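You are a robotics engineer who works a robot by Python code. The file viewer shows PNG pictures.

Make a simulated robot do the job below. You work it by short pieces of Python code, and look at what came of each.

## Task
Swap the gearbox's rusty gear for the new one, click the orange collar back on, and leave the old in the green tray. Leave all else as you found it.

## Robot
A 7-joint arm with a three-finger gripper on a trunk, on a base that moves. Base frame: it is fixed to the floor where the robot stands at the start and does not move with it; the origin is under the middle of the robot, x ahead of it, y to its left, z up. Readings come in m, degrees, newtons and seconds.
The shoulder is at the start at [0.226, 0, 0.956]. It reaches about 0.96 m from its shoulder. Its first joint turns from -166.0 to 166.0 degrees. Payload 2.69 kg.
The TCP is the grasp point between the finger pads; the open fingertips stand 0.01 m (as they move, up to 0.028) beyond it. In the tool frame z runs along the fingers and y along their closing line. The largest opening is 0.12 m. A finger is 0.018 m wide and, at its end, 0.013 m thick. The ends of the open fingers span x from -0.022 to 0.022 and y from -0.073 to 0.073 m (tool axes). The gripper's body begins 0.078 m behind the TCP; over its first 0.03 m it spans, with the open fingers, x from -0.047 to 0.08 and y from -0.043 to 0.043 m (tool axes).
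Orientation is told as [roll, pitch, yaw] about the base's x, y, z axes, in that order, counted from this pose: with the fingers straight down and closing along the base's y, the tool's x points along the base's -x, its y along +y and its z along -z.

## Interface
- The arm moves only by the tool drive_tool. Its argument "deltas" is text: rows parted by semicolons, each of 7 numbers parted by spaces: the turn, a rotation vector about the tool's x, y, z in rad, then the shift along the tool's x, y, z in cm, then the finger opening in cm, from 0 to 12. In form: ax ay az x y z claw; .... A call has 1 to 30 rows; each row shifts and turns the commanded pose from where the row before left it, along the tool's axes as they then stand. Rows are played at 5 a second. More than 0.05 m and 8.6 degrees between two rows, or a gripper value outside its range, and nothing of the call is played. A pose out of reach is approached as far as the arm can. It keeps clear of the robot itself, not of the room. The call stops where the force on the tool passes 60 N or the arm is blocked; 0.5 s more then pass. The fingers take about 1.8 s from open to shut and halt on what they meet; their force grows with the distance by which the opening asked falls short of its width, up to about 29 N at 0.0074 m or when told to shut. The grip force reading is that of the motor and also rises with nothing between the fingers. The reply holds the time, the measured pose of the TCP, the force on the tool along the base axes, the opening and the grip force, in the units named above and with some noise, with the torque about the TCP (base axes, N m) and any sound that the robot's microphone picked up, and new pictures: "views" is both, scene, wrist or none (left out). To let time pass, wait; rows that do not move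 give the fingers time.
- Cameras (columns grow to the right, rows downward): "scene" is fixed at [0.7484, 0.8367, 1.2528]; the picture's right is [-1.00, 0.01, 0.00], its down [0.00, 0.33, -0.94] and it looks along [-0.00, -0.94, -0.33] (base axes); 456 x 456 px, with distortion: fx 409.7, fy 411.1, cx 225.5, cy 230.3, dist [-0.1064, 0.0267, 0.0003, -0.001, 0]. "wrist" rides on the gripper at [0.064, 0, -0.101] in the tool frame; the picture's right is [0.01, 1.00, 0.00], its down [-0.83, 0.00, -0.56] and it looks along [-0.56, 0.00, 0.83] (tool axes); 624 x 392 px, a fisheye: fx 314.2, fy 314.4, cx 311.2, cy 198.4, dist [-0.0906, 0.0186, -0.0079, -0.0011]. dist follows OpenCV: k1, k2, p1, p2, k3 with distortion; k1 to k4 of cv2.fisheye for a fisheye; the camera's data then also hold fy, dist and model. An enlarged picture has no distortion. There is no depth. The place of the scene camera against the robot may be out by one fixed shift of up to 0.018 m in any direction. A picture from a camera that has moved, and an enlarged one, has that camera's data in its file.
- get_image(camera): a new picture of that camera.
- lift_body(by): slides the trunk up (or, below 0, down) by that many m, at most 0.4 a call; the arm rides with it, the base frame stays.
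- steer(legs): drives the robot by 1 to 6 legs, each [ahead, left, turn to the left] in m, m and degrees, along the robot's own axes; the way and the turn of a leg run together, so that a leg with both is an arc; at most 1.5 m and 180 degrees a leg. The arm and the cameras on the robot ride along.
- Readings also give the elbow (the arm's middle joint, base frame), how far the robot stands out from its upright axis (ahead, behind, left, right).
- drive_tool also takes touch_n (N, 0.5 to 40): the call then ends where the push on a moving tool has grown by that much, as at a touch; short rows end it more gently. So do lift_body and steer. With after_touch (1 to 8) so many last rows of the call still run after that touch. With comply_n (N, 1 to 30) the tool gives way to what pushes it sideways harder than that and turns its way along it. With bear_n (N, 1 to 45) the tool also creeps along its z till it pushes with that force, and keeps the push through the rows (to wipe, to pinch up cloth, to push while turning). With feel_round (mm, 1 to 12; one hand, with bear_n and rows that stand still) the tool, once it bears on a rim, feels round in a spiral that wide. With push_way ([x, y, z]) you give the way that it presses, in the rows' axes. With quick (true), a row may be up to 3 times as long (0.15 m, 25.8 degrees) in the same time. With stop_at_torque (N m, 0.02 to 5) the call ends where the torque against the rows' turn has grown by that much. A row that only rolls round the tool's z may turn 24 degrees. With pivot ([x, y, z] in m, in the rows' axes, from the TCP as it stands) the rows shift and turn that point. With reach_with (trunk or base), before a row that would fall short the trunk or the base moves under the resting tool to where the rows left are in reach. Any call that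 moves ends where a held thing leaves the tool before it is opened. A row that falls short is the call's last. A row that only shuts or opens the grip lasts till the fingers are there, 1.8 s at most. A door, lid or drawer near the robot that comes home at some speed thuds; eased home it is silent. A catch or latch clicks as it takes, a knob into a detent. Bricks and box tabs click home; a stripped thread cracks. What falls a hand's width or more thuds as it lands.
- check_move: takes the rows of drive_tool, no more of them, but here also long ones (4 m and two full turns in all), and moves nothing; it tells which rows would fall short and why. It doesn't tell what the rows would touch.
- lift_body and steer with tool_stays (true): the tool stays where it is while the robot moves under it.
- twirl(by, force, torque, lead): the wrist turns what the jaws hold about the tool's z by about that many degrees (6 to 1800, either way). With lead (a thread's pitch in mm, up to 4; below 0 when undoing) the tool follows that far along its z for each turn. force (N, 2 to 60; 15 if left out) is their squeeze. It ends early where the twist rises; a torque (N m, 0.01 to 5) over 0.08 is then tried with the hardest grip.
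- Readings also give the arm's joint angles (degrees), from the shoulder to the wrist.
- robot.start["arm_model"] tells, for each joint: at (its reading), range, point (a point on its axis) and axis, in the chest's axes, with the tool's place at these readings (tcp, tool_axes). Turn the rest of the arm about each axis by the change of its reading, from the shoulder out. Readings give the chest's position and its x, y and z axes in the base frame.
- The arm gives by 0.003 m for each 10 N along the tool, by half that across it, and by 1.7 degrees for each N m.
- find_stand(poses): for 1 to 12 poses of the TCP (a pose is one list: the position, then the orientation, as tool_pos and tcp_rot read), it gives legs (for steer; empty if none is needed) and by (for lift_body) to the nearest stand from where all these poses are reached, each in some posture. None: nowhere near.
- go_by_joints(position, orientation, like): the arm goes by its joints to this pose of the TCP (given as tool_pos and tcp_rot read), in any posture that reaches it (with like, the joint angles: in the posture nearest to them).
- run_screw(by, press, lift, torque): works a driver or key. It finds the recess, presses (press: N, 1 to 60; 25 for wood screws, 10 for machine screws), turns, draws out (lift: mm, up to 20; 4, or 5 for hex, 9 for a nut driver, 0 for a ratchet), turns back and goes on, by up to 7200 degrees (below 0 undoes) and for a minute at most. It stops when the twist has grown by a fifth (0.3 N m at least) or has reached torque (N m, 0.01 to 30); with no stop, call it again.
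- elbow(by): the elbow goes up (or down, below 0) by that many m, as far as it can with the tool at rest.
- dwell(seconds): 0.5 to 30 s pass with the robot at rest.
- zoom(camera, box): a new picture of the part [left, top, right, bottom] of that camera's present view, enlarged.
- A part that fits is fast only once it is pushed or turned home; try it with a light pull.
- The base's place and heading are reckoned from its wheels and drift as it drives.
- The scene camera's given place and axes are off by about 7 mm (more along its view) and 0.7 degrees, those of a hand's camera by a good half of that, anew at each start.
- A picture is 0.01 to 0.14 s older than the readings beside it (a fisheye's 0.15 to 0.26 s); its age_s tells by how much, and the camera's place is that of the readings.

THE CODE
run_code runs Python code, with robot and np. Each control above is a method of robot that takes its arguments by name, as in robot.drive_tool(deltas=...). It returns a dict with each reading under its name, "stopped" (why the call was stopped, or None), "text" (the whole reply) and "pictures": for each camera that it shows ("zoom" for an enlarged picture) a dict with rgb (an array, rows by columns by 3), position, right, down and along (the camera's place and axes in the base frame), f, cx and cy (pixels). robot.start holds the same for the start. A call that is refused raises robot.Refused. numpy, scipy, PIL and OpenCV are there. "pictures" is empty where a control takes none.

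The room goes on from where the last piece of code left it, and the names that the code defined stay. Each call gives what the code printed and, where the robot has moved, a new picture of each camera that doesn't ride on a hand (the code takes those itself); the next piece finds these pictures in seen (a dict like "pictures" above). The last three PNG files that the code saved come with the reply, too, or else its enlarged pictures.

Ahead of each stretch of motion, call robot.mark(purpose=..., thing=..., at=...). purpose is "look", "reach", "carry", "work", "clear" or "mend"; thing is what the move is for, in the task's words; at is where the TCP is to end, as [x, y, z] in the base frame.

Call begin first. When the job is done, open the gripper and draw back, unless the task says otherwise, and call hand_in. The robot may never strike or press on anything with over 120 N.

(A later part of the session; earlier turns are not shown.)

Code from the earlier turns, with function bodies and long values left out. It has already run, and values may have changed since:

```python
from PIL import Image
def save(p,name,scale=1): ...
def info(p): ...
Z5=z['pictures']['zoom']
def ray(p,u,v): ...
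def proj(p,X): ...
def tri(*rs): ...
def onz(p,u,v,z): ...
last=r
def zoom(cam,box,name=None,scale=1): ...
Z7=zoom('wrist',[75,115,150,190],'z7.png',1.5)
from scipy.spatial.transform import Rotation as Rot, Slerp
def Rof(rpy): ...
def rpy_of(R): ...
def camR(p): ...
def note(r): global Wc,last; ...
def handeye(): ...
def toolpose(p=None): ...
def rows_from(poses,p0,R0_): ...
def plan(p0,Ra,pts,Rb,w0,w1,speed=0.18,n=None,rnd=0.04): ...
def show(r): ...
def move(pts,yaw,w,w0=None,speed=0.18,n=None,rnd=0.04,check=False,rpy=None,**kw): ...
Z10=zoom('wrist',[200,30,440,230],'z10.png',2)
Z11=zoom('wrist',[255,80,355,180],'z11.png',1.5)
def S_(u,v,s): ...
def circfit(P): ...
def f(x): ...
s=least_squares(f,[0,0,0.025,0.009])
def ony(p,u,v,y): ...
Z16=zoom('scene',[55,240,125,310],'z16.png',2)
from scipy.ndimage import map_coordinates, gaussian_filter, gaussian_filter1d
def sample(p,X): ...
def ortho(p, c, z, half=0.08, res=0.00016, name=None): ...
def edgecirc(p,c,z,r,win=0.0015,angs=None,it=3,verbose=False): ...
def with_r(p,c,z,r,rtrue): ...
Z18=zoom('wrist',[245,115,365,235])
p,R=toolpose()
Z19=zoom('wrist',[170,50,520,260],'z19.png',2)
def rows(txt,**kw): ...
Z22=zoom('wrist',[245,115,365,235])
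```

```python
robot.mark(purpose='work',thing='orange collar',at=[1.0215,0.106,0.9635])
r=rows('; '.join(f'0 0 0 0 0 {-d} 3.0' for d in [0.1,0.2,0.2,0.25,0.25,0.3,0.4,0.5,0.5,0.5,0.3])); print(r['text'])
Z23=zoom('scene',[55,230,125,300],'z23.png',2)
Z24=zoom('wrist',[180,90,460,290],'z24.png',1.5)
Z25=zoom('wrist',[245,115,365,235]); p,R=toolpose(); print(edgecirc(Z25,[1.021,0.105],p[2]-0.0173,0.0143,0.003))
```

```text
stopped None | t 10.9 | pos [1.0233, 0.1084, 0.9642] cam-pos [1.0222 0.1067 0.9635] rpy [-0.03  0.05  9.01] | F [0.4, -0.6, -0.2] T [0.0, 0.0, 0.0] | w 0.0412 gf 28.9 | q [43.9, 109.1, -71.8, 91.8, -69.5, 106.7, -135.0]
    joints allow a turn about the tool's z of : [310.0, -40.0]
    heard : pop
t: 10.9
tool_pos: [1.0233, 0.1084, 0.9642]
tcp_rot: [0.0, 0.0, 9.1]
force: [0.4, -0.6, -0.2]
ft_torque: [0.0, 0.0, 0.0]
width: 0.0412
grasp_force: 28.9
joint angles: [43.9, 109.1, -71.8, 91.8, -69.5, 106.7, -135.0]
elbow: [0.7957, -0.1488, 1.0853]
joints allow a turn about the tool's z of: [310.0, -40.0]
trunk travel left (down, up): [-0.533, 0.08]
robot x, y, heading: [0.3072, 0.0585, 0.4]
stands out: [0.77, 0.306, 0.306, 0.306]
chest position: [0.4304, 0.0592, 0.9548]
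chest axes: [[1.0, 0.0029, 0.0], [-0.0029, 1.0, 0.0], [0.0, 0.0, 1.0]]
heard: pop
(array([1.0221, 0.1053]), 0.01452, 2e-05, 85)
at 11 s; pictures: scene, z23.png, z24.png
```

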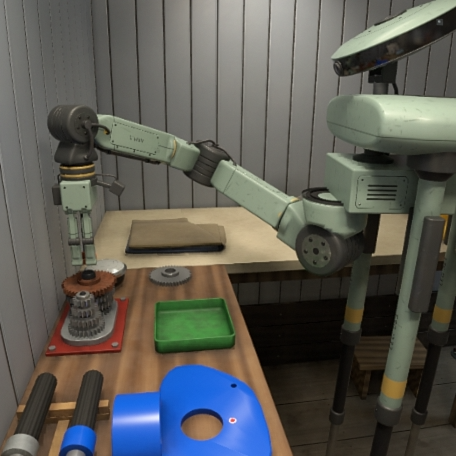

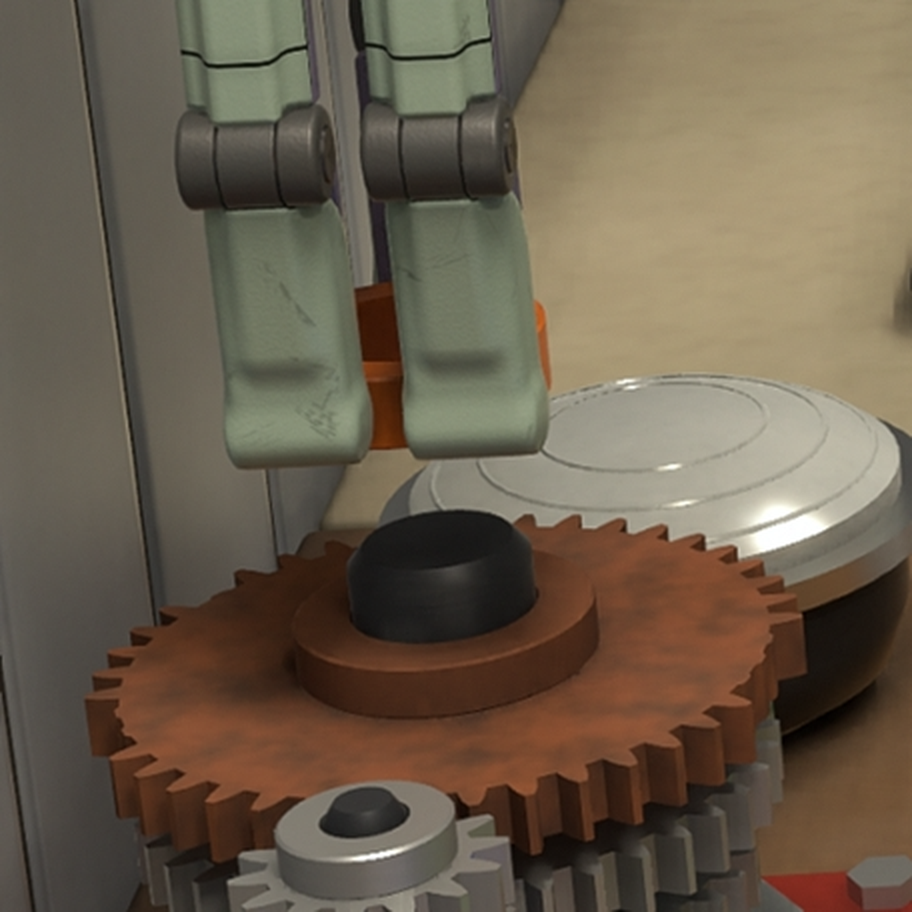

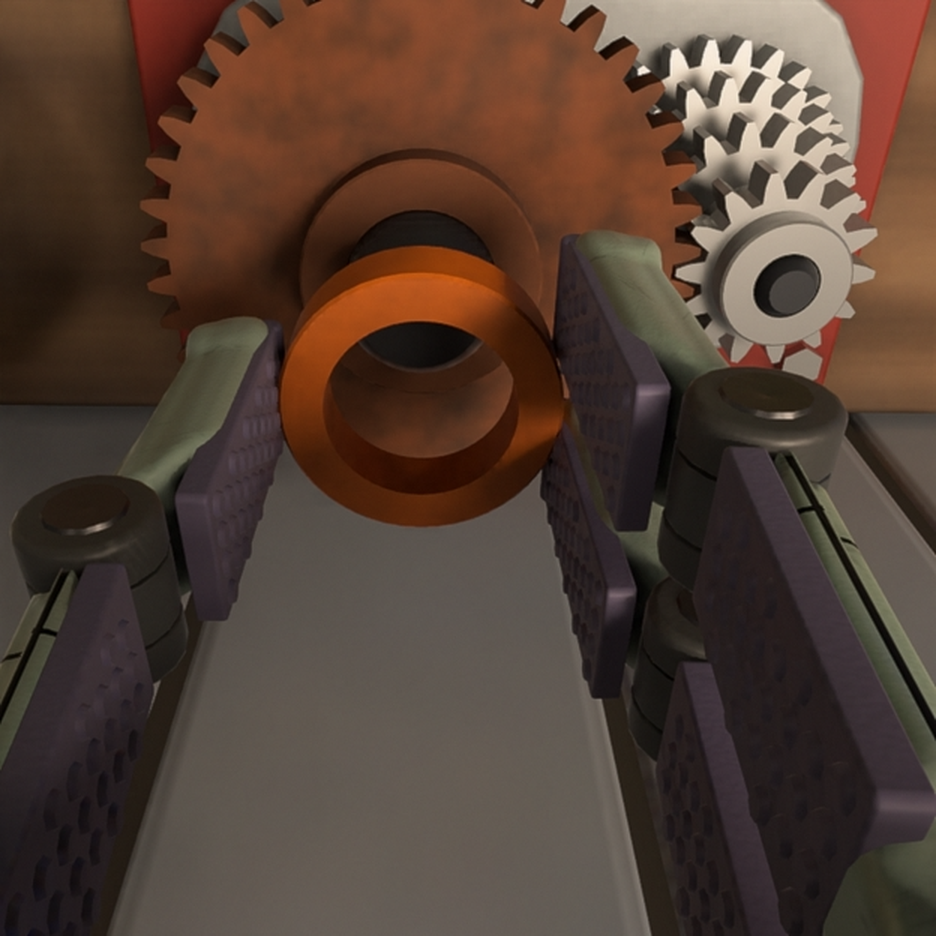

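```python
Z26=zoom('wrist',[200,40,470,250]); ZS_ref=zoom('scene',[55,255,125,325])
robot.mark(purpose='carry',thing='orange collar',at=[0.895,0.010,0.829])
move([[0.98,0.072,0.972],[0.895,0.010,0.94],[0.895,0.010,0.842]],9,3.0,speed=0.2,rnd=0.05)
W4=Wc; save(W4,'w4.png',2)
Z27=zoom('scene',[120,235,210,325],'z27.png',2)
```

```text
stopped None | t 13.3 | pos [0.8944, 0.0114, 0.8402] cam-pos [0.8932 0.0087 0.8408] rpy [-0.04  0.08  9.  ] | F [-0.1, 0.3, -1.3] T [0.01, -0.02, -0.02] | w 0.0412 gf 28.6 | q [72.7, 99.8, -74.5, 126.6, -72.8, 96.4, -132.7]
    joints allow a turn about the tool's z of : [120.0, -40.0]
at 13 s; pictures: scene, w4.png, z27.png
```

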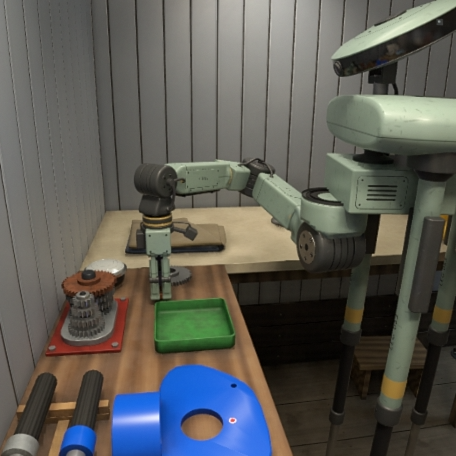

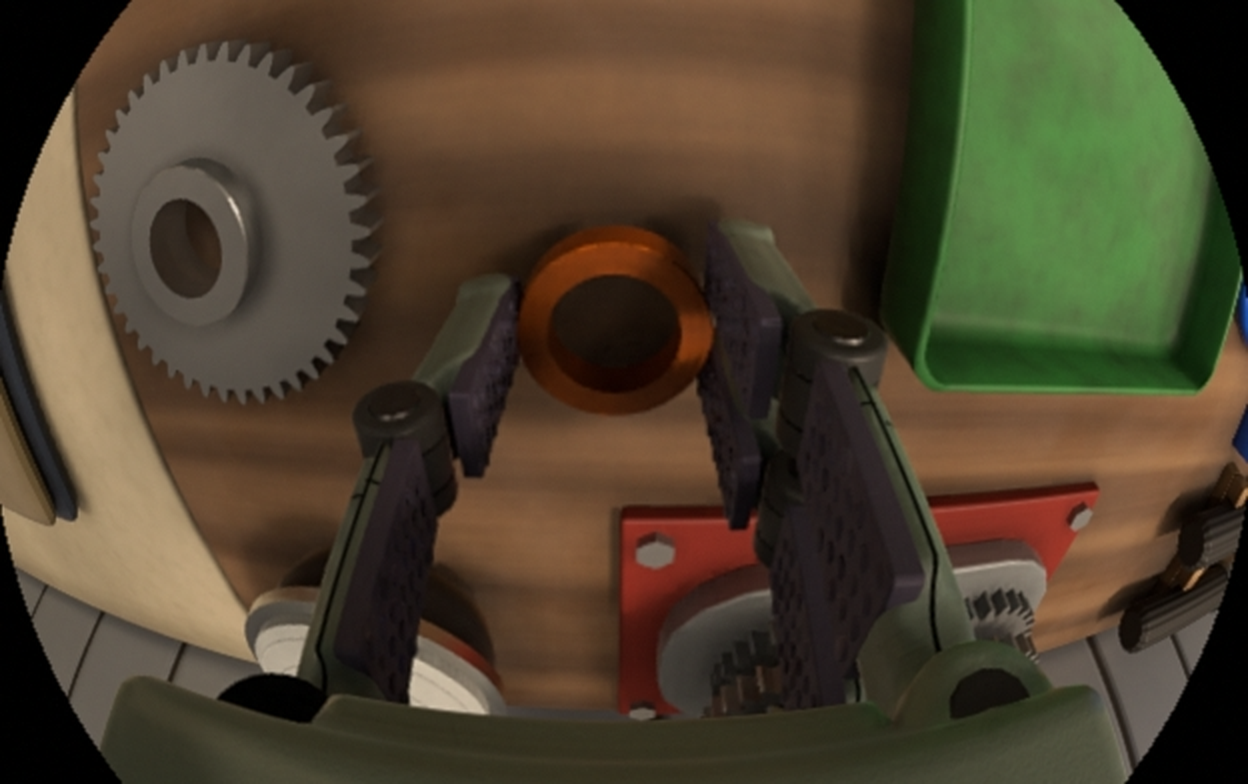

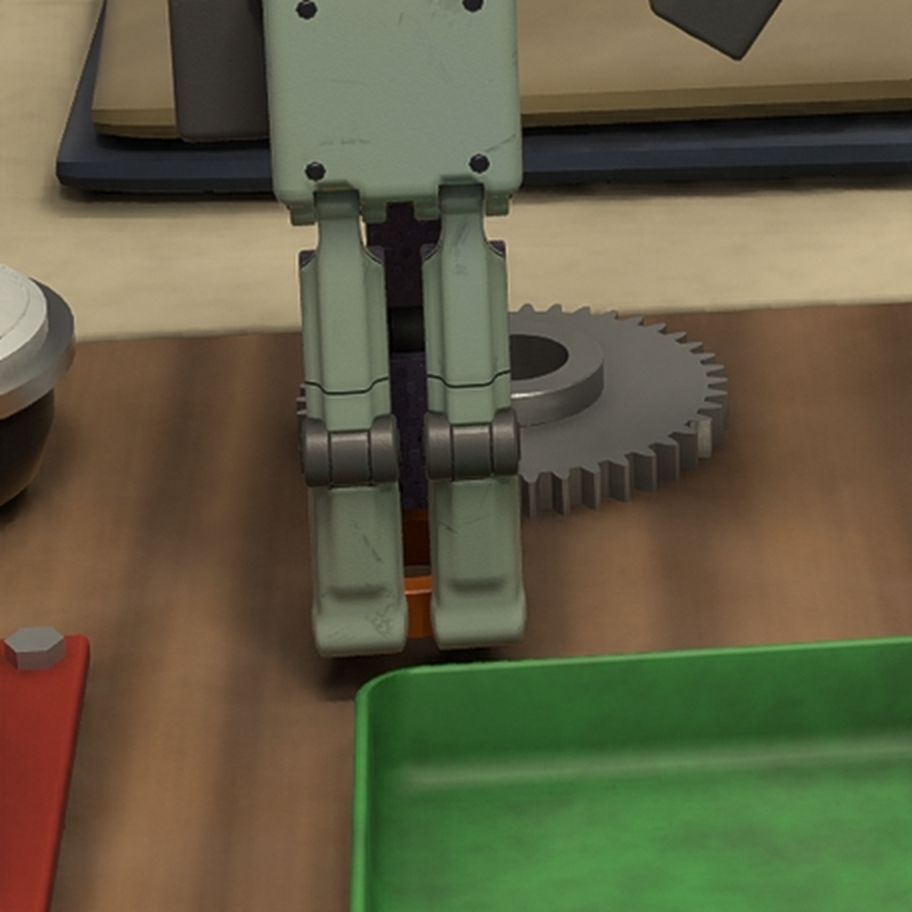

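```python
Z28=zoom('wrist',[35,12,200,210],'z28.png',1.5)
r=rows('; '.join(['0 0 0 0 0 0.15 3.0']*14),touch_n=2.5)
PC_down=toolpose()
Z29=zoom('wrist',[245,115,365,235]); p,R=toolpose(); print(edgecirc(Z29,p[:2]+[0,-0.0015],p[2]-0.0173,0.0143,0.003))
Z27=zoom('scene',[135,265,185,315],'z27.png',2)
```

```text
stopped stopped in row 10: the force on the tool changed by as much as was asked; the commanded pose now lies on the row's line, as far along as the tool got | t 15.7 | pos [0.8961, 0.0099, 0.8291] cam-pos [0.895  0.0087 0.8292] rpy [-0.06  0.11  9.  ] | F [-0.6, 0.5, -0.5] T [0.02, 0.0, 0.0] | w 0.0412 gf 28.4 | q [72.6, 99.0, -76.0, 126.9, -74.3, 95.7, -132.8]
    joints allow a turn about the tool's z of : [130.0, -40.0]
    stopped in row 10 : the force on the tool changed by as much as was asked; the commanded pose now lies on the row's line, as far along as the tool got
(array([0.8949, 0.0073]), 0.0145, 2e-05, 90)
at 16 s; pictures: scene, z28.png, z27.png
```

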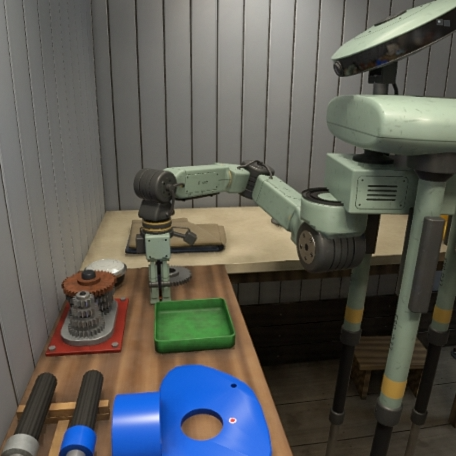

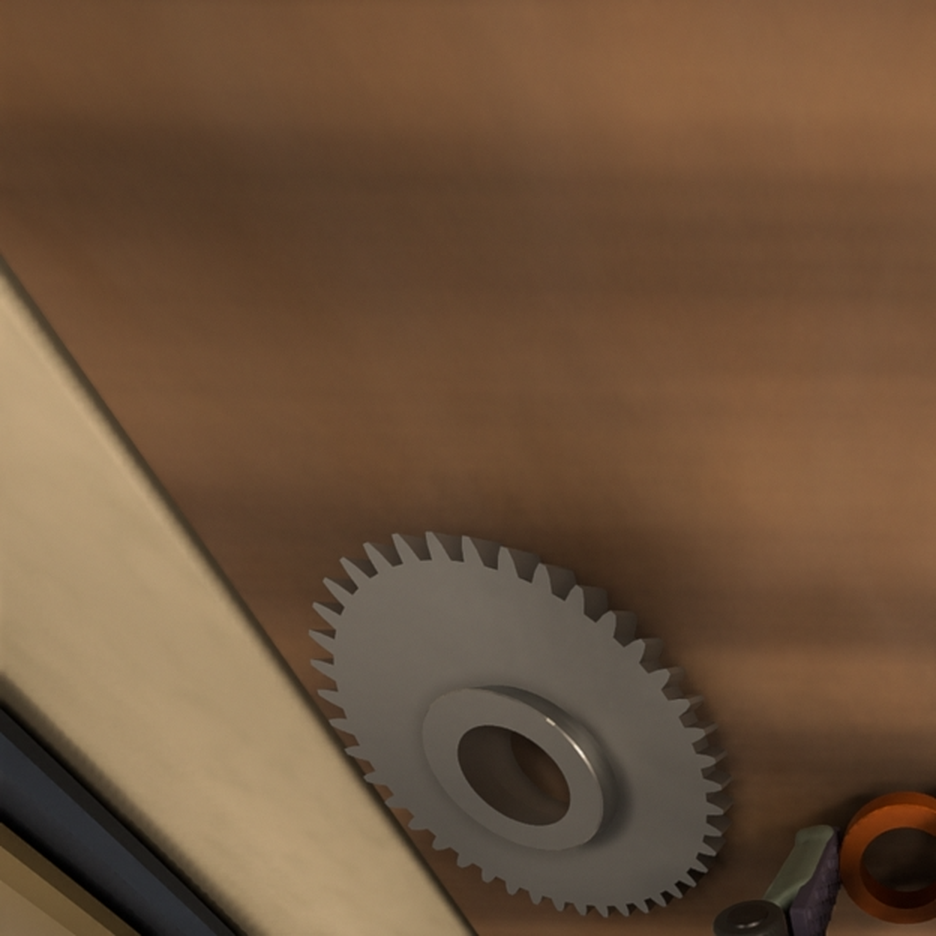

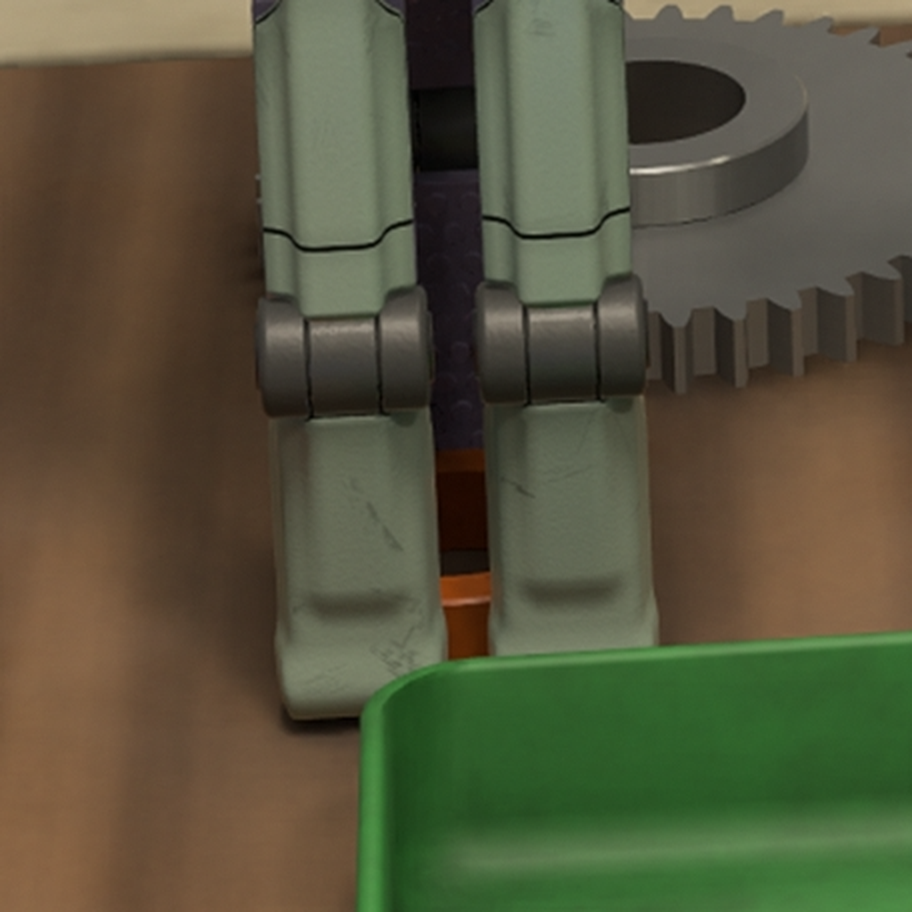

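```python
from PIL import ImageDraw
def overlay(p,circles,name,scale=2):
    im=Image.fromarray(p['rgb']); im=im.resize((int(im.width*scale),int(im.height*scale)),Image.LANCZOS); d=ImageDraw.Draw(im)
    a=np.radians(np.arange(0,360,5))
    for c,z,r in circles:
        uv=(proj(p,np.c_[c[0]+r*np.cos(a),c[1]+r*np.sin(a),np.full(len(a),z)])+0.5)*scale-0.5
        for u,v in uv: d.ellipse([u-1,v-1,u+1,v+1],fill=(0,255,255))
    im.save(name)
e=edgecirc(Z5,[1.0164,0.105],0.9125,0.0144,0.002); print(e)
c=e[0]
def zat(p,c,r,uv):  # height of a point on the near side of a cylinder
    o,d=ray(p,*uv); a=d[:2]@d[:2]; b=2*d[:2]@(o[:2]-c); cc=(o[:2]-c)@(o[:2]-c)-r*r
    t=(-b-np.sqrt(b*b-4*a*cc))/(2*a); return (o+t*d)[2]
print('collar bottom',zat(Z5,c,0.021,S_(430,339,2)),'hub top',zat(Z23,c,0.0228,S_(430,671,2)),'hub bottom',zat(Z23,c,0.0228,S_(430,717,2)))
overlay(Z5,[(c,0.9125,0.0144),(c,0.9125,0.021),(c,0.9005,0.021),(c,0.8925,0.0228),(c,0.8925,0.0535),(c,0.8825,0.0535)],'ov1.png',2.5)
overlay(Z23,[(c,0.9005,0.0228),(c,0.9005,0.0144),(c,0.8925,0.0228),(c,0.9115,0.0116)],'ov2.png',2.5)
for z in (0.816,0.818,0.820):
    print(z,edgecirc(Z28,[0.886,-0.109],z,0.0143,0.004),edgecirc(Z28,[0.886,-0.109],z,0.0228,0.003),edgecirc(Z7,[0.886,-0.109],z,0.0143,0.004))
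ortho(Z28,[0.886,-0.109],0.810,half=0.065,res=0.00013,name='o3.png');
```

```text
(array([1.0169, 0.1048]), 0.01403, 0.00016, 81)
collar bottom 0.9010143196310663 hub top 0.8993428114138224 hub bottom 0.8915888838121366
0.816 (array([ 0.8855, -0.1106]), 0.01469, 7e-05, 78) (array([ 0.8853, -0.1102]), 0.02355, 0.00012, 72) (array([ 0.8868, -0.1119]), 0.01449, 5e-05, 81)
0.818 (array([ 0.8846, -0.1089]), 0.01445, 7e-05, 76) (array([ 0.8844, -0.1084]), 0.02318, 0.00012, 72) (array([ 0.8859, -0.1102]), 0.01441, 5e-05, 79)
0.82 (array([ 0.8837, -0.1071]), 0.01422, 7e-05, 76) (array([ 0.8835, -0.1067]), 0.02279, 0.00012, 72) (array([ 0.885 , -0.1085]), 0.01433, 4e-05, 72)
at 16 s; pictures: ov1.png, ov2.png, o3.png
```

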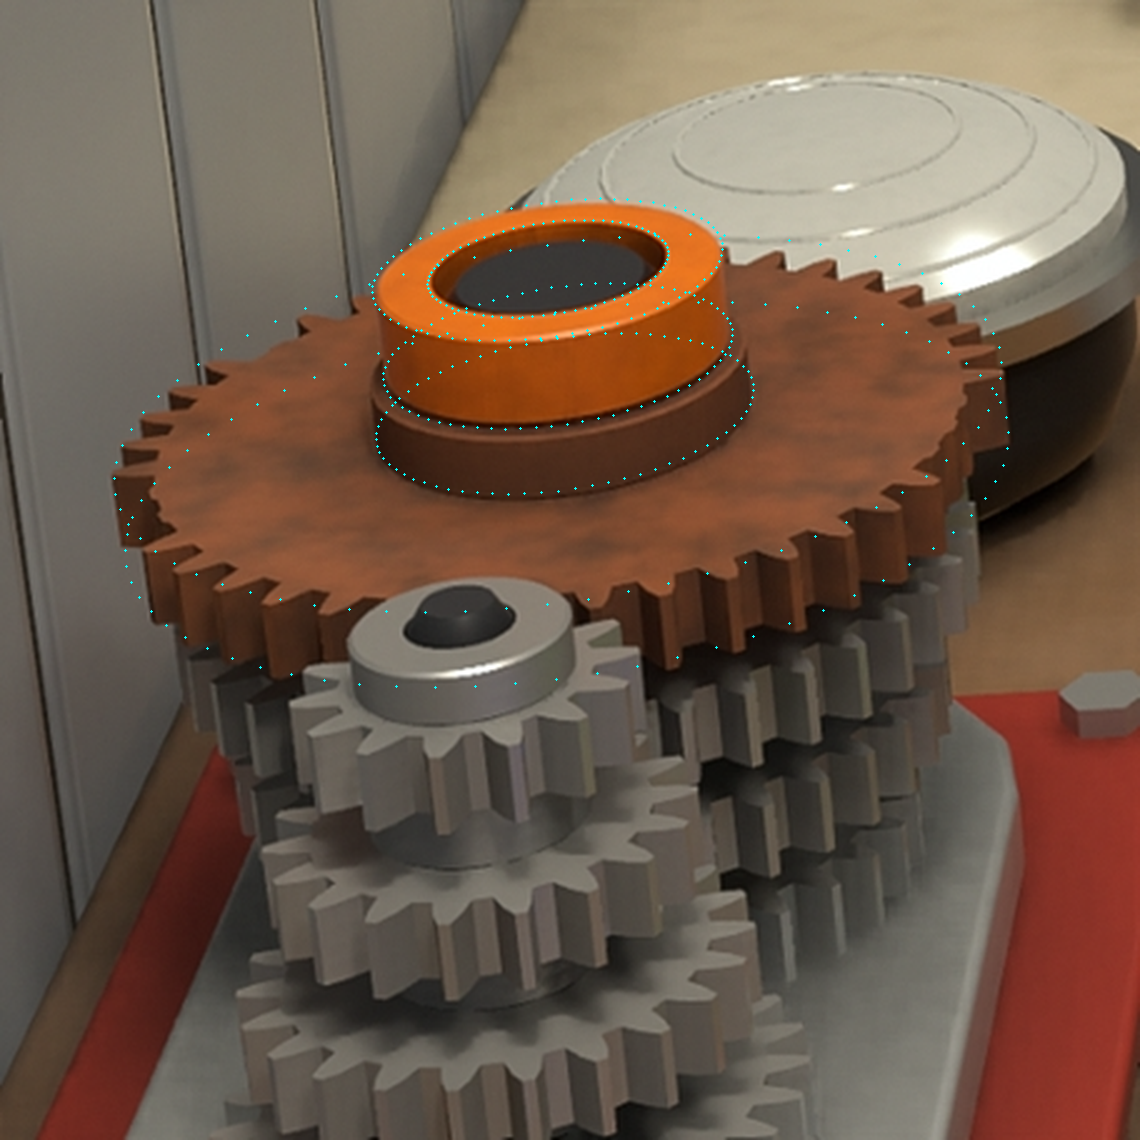

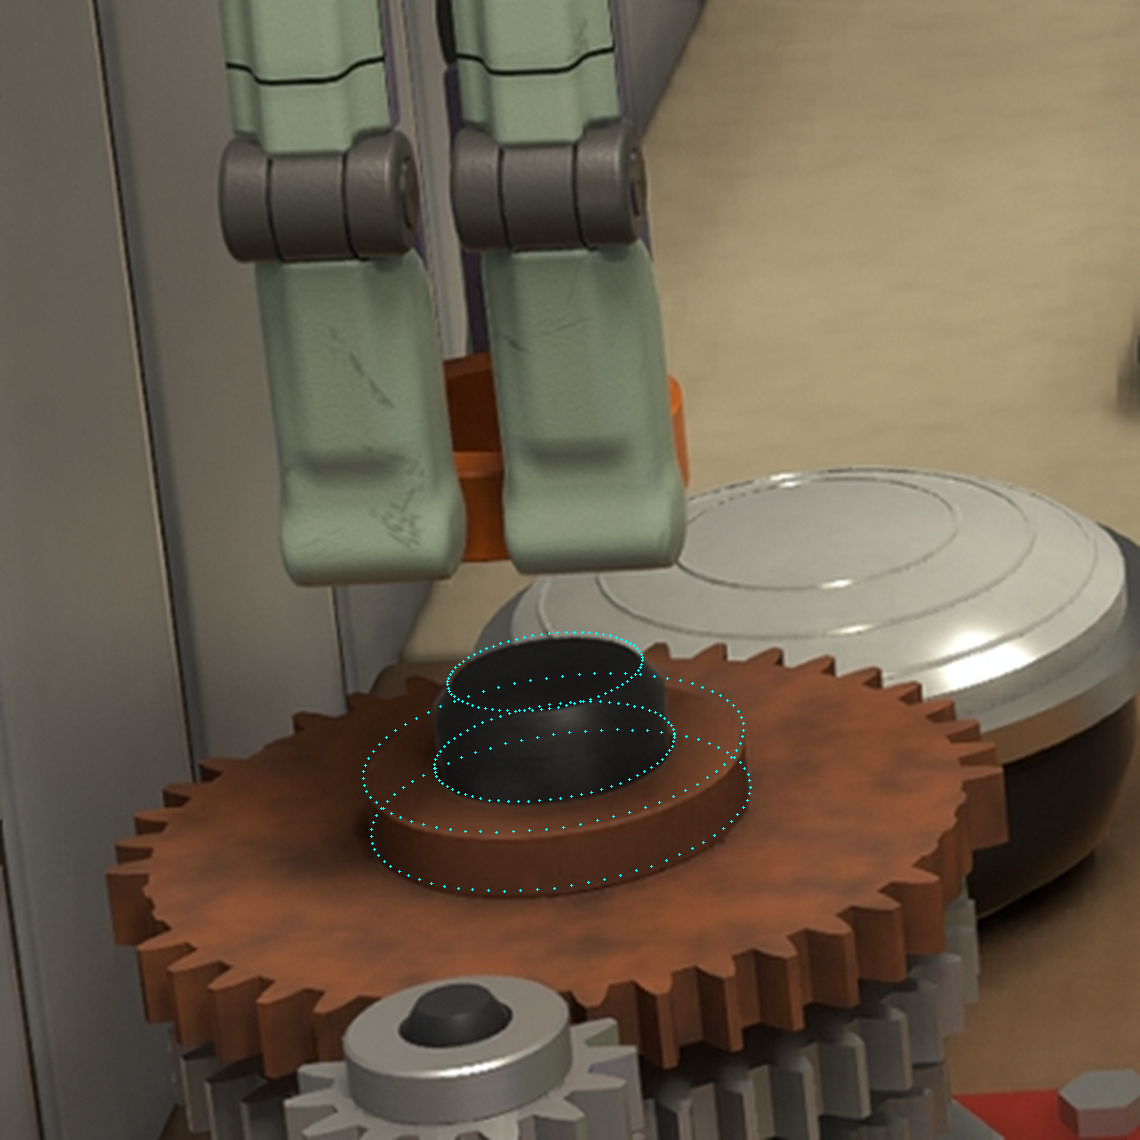

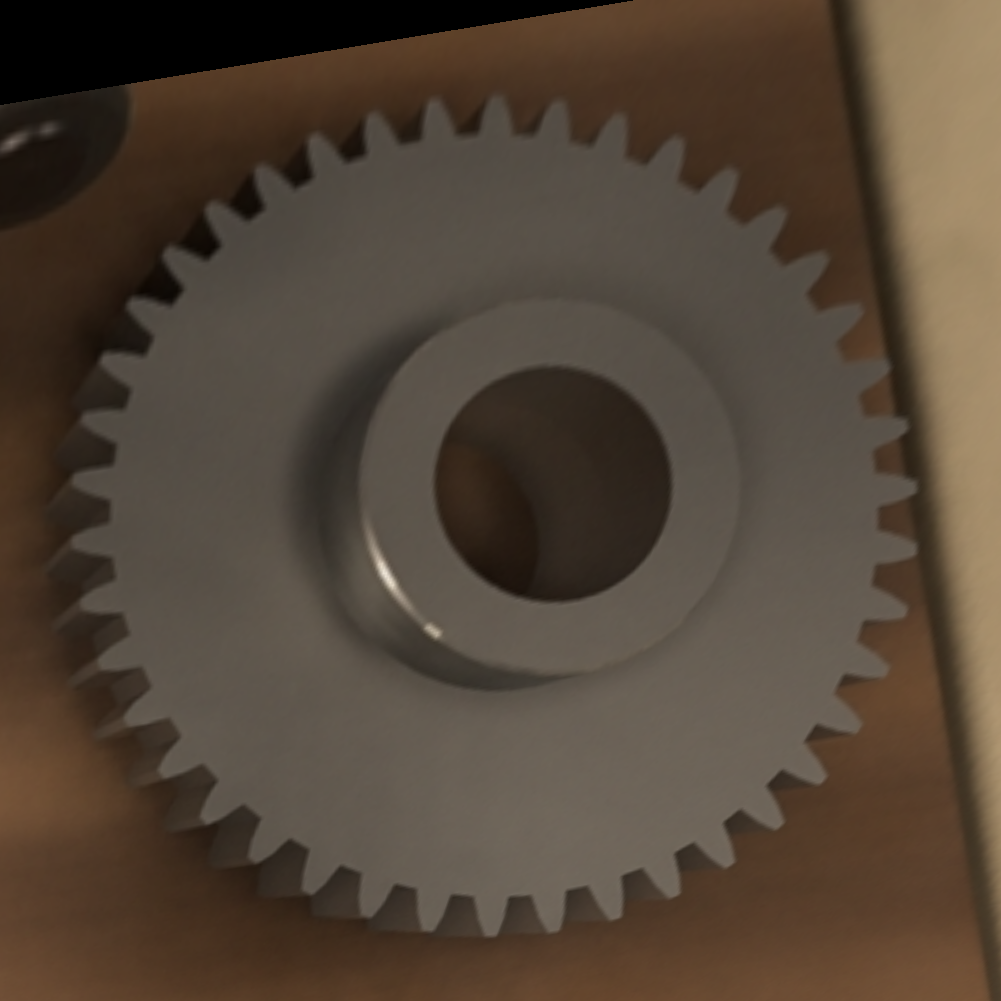

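```python
robot.mark(purpose='clear',thing='orange collar',at=[0.895,0.009,0.829])
rows('0 0 0 0 0 0 6.2')
Z30=zoom('wrist',[245,115,365,235]); p,R=toolpose(); print(edgecirc(Z30,p[:2]+[0,-0.0015],p[2]-0.0173,0.0143,0.003))
robot.mark(purpose='reach',thing='rusty gear',at=[1.021,0.106,0.9195])
move([[0.895,0.009,0.95],[0.97,0.067,0.975],[1.021,0.106,0.975],[1.021,0.106,0.924]],9,6.2,speed=0.18,rnd=0.04)
Z31=zoom('scene',[55,240,125,310],'z31.png',2)
Z32=zoom('wrist',[170,50,520,260],'z32.png',2)
Z33=zoom('wrist',[245,105,365,225]); p,R=toolpose()
print(edgecirc(Z33,[1.021,0.105],0.8982,0.0229,0.002,angs=np.arange(80,290,3)))
```

```text
stopped None | t 16.5 | pos [0.896, 0.01, 0.8292] cam-pos [0.8952 0.009  0.831 ] rpy [-0.13 -0.48  8.94] | F [-0.1, 0.5, 0.3] T [-0.02, 0.03, -0.01] | w 0.0621 gf 0.1 | q [72.8, 99.0, -75.9, 127.3, -74.7, 95.4, -132.6]
    mean force : [-0.12, 0.18, 0.37]
    joints allow a turn about the tool's z of : [130.0, -40.0]
(array([0.8952, 0.0075]), 0.01451, 3e-05, 90)
stopped None | t 19.5 | pos [1.021, 0.1057, 0.9214] cam-pos [1.0205 0.1051 0.9216] rpy [0.41 0.31 9.  ] | F [0.2, 0.1, 0.2] T [-0.01, 0.03, 0.03] | w 0.0621 gf 0.1 | q [46.1, 108.9, -76.9, 95.8, -69.0, 100.3, -135.0]
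    joints allow a turn about the tool's z of : [310.0, -40.0]
(array([1.0195, 0.1031]), 0.02287, 2e-05, 56)
at 20 s; pictures: scene, z31.png, z32.png
```

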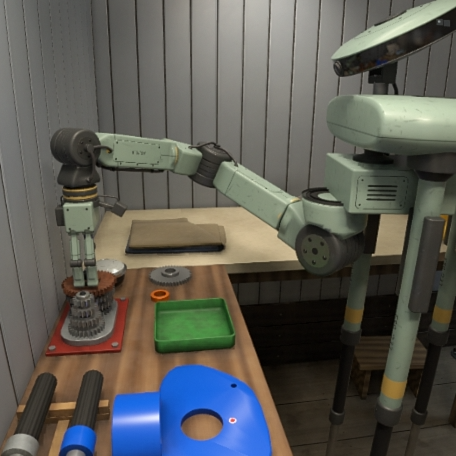

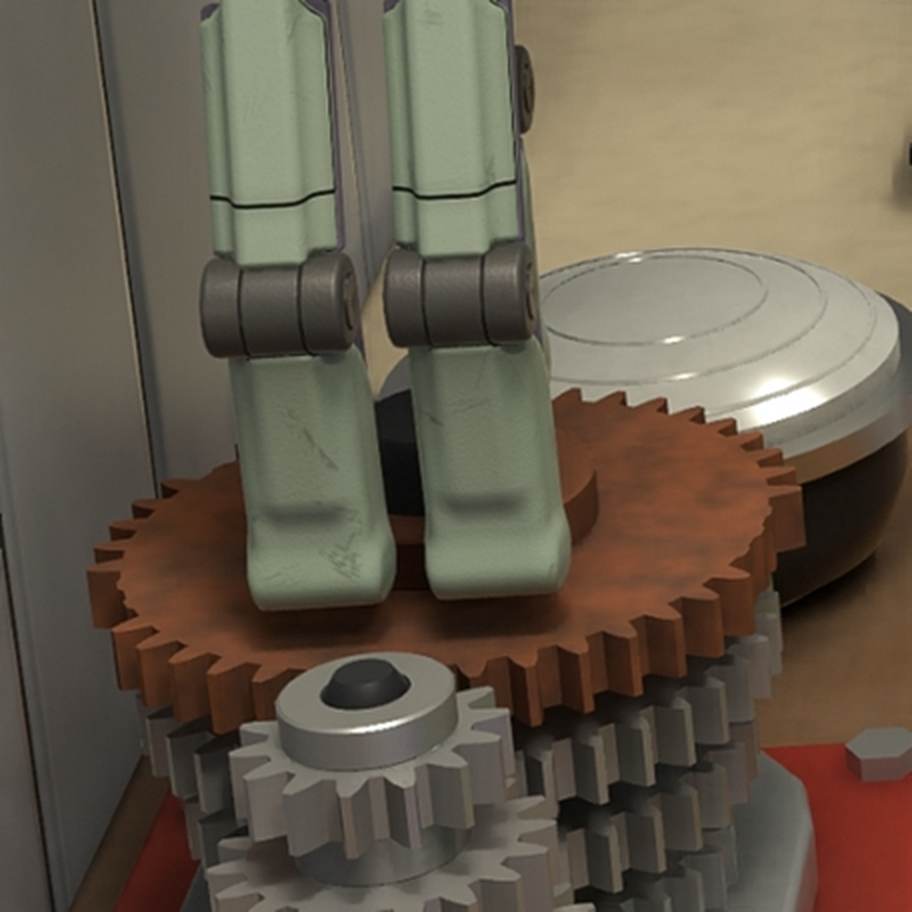

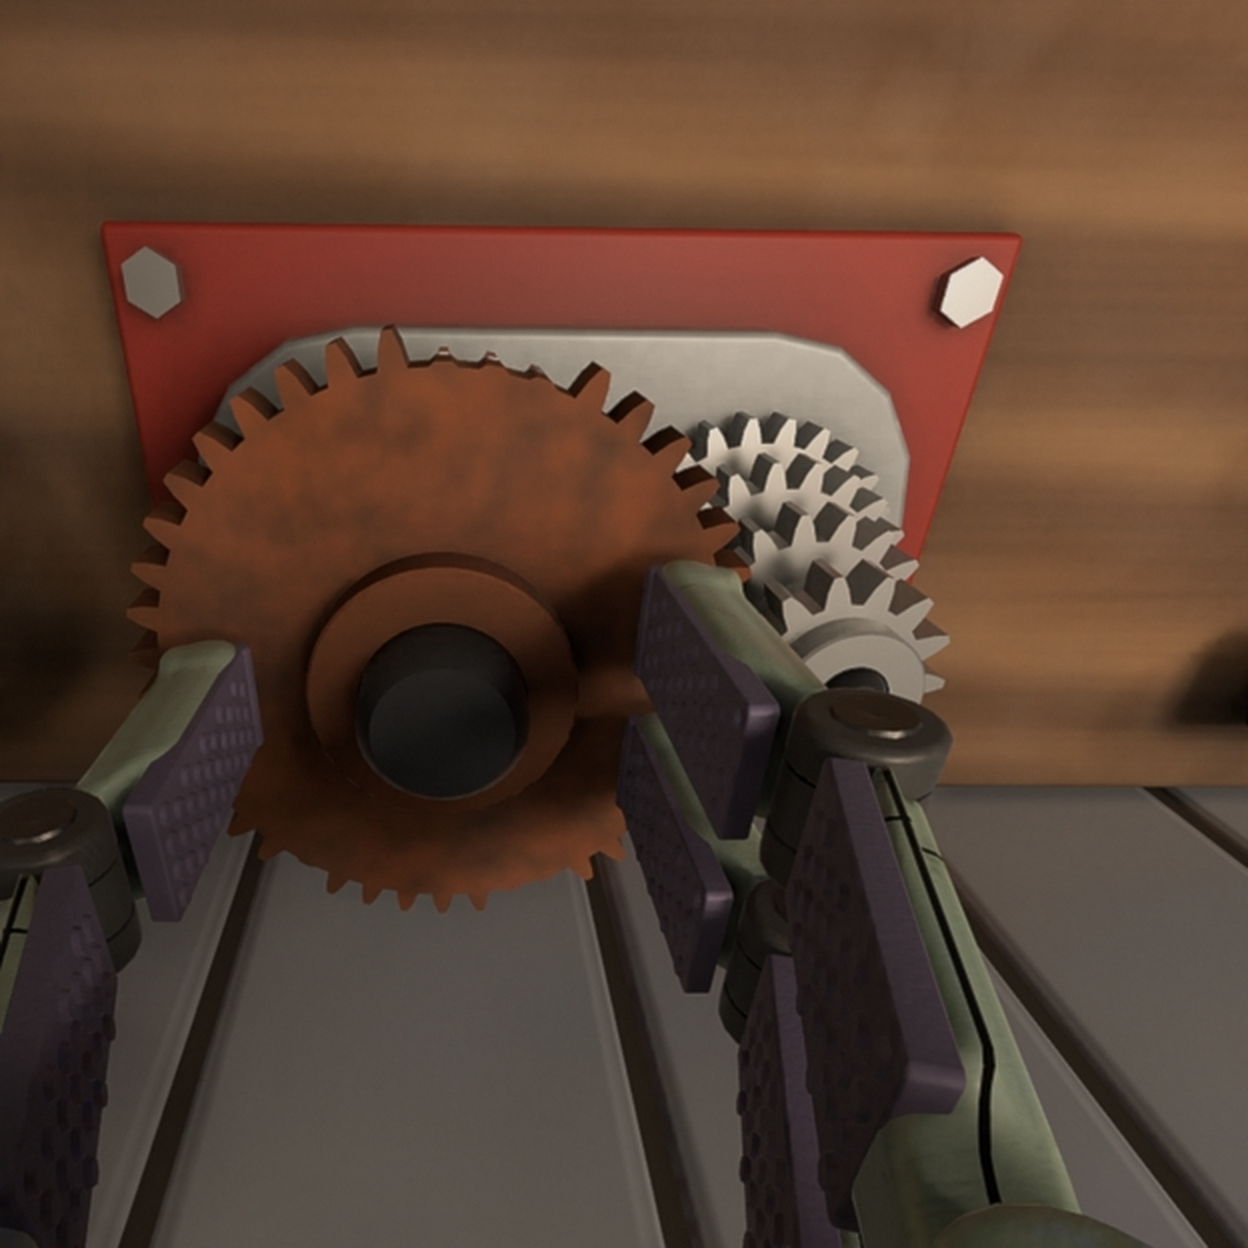

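```python
def intool(X,pose=None):
    p,R=pose or toolpose(); return R.T@(np.array(X)-p)
def rel(d,w,drpy=(0,0,0),n=2,tail='',**kw):
    p,R=toolpose()
    R2=Rot.from_euler('xyz',drpy,degrees=True).as_matrix()@R
    sl=Slerp([0,1],Rot.from_matrix([R,R2]))
    txt=rows_from([(p+np.array(d)*k/n,sl(k/n).as_matrix(),w) for k in range(1,n+1)],p,R)
    return rows(txt+tail,**kw)
robot.mark(purpose='reach',thing='rusty gear',at=[1.021,0.1055,0.919])
rel([0,-0.0002,-0.0026],6.2,(-0.3,-0.2,0),tail='; 0 0 0 0 0 0 3.4; 0 0 0 0 0 0 3.4; 0 0 0 0 0 0 3.4')
PG_grip=toolpose()
Z34=zoom('scene',[55,240,125,310],'z34.png',2)
Z35=zoom('wrist',[170,50,520,260],'z35.png',2)
Z36=zoom('wrist',[245,105,365,225]); p,R=toolpose()
Z37=zoom('wrist',[185,60,435,240])
e=edgecirc(Z36,[1.020,0.104],0.8982,0.0229,0.002,angs=np.arange(110,270,3)); print(e,intool(with_r(Z36,e[0],0.8982,e[1],0.023)))
```

```text
stopped None | t 21.4 | pos [1.021, 0.1071, 0.9194] cam-pos [1.0213 0.1051 0.9189] rpy [-0.12 -0.22  9.02] | F [0.0, -0.9, -0.2] T [-0.01, -0.01, 0.0] | w 0.0453 gf 28.7 | q [46.3, 109.0, -77.0, 96.7, -69.5, 100.0, -134.6]
    mean force : [-0.38, -0.88, -0.04]
    joints allow a turn about the tool's z of : [310.0, -40.0]
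(array([1.0213, 0.1036]), 0.02298, 2e-05, 42) [ 0.0003 -0.0014  0.0209]
at 21 s; pictures: scene, z34.png, z35.png
```

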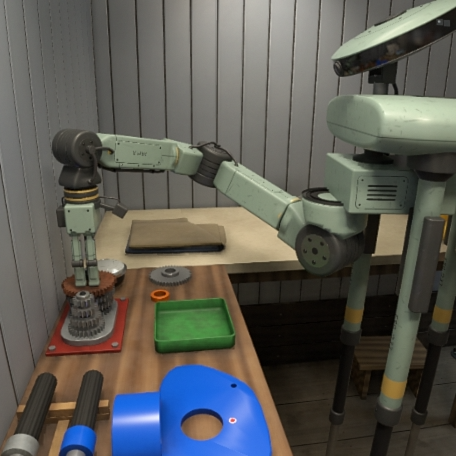

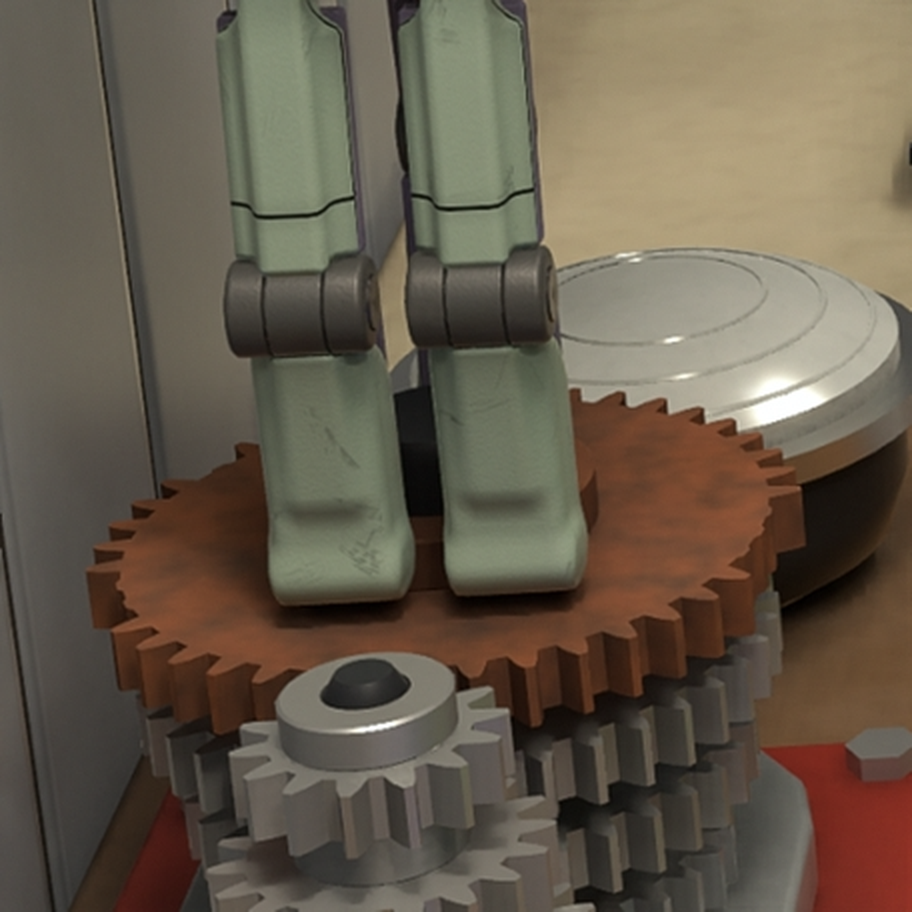

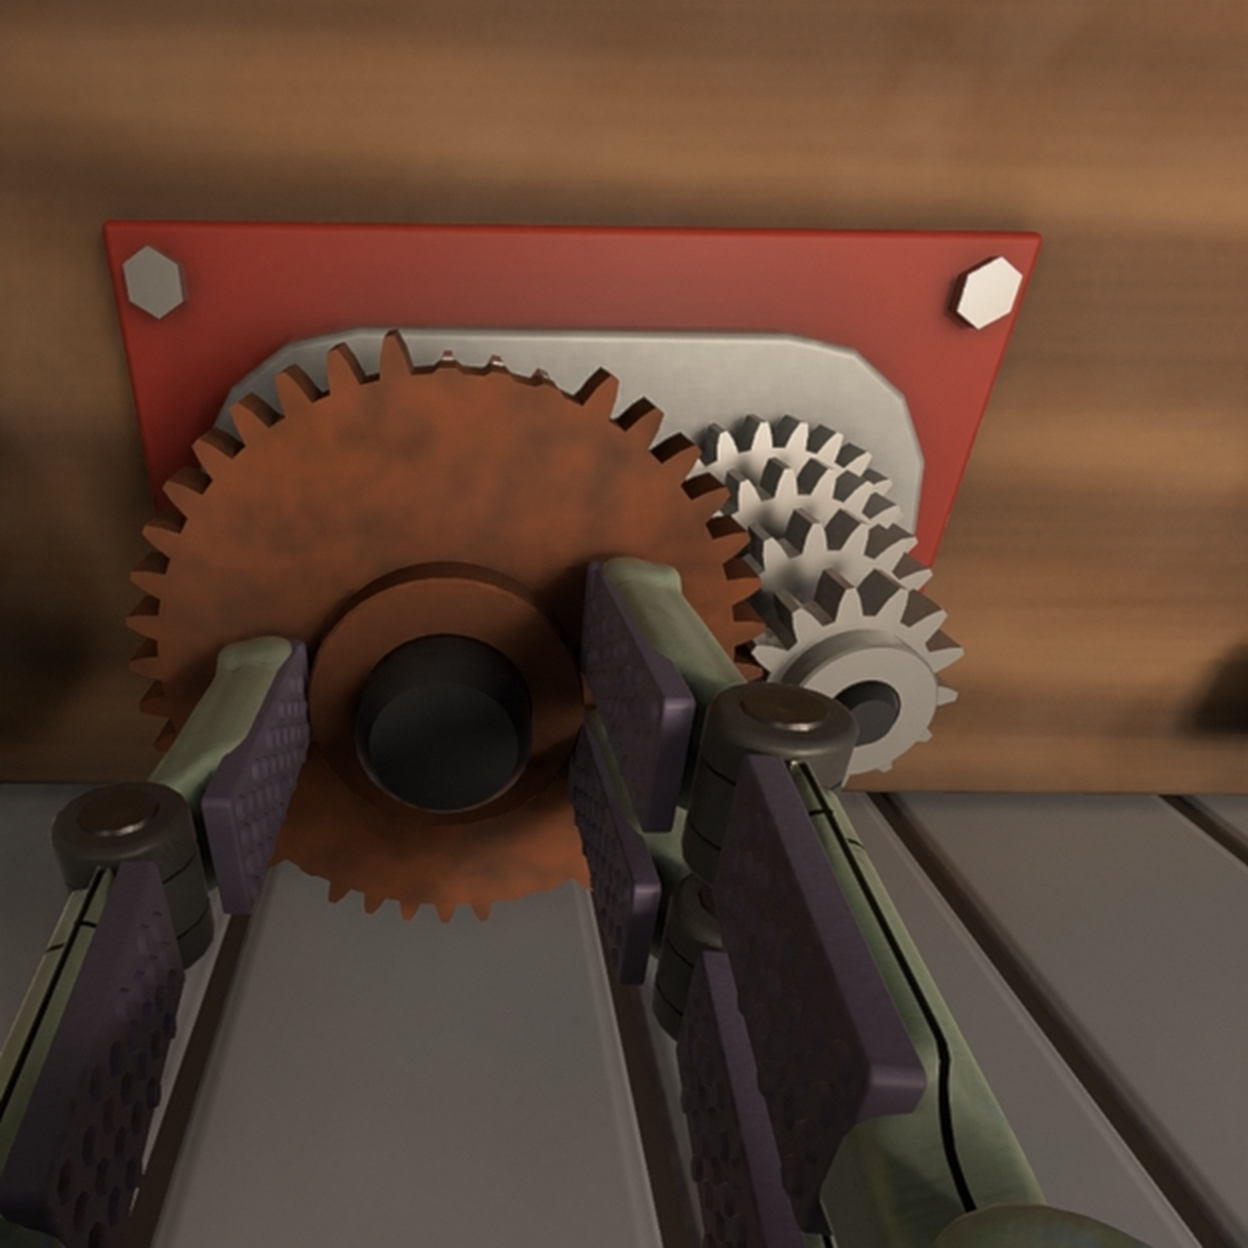

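```python
robot.mark(purpose='work',thing='rusty gear',at=[1.021,0.1055,0.961])
r=rows('; '.join(f'0 0 0 0 0 {-d} 3.4' for d in [0.1,0.2,0.3,0.4,0.4,0.5,0.5,0.5,0.5,0.5,0.3]))
PG_hover=toolpose()
Z38=zoom('scene',[55,240,125,310],'z38.png',2)
Z39=zoom('wrist',[170,50,520,260],'z39.png',2)
Z40=zoom('wrist',[245,105,365,225]); p,R=toolpose()
Z41=zoom('wrist',[185,60,435,240])
e=edgecirc(Z40,[1.021,0.104],p[2]-0.0209,0.0229,0.002,angs=np.arange(110,270,3)); print(e,intool(with_r(Z40,e[0],p[2]-0.0209,e[1],0.023)))
e=edgecirc(Z40,[1.021,0.104],p[2]-0.0209,0.0143,0.002); print(e,intool([*e[0],p[2]-0.0209]))
```

```text
stopped None | t 24.1 | pos [1.0209, 0.1068, 0.9608] cam-pos [1.021  0.1052 0.9608] rpy [-0.11 -0.21  8.96] | F [0.8, 0.7, -5.7] T [-0.02, -0.02, -0.03] | w 0.0453 gf 28.8 | q [45.4, 111.9, -74.2, 92.6, -67.0, 103.6, -135.9]
    joints allow a turn about the tool's z of : [310.0, -40.0]
(array([1.02  , 0.1035]), 0.02227, 0.0001, 44) [-0.0008 -0.0016  0.0249]
(array([1.021 , 0.1038]), 0.01437, 2e-05, 89) [ 0.0003 -0.0014  0.0209]
at 24 s; pictures: scene, z38.png, z39.png
```

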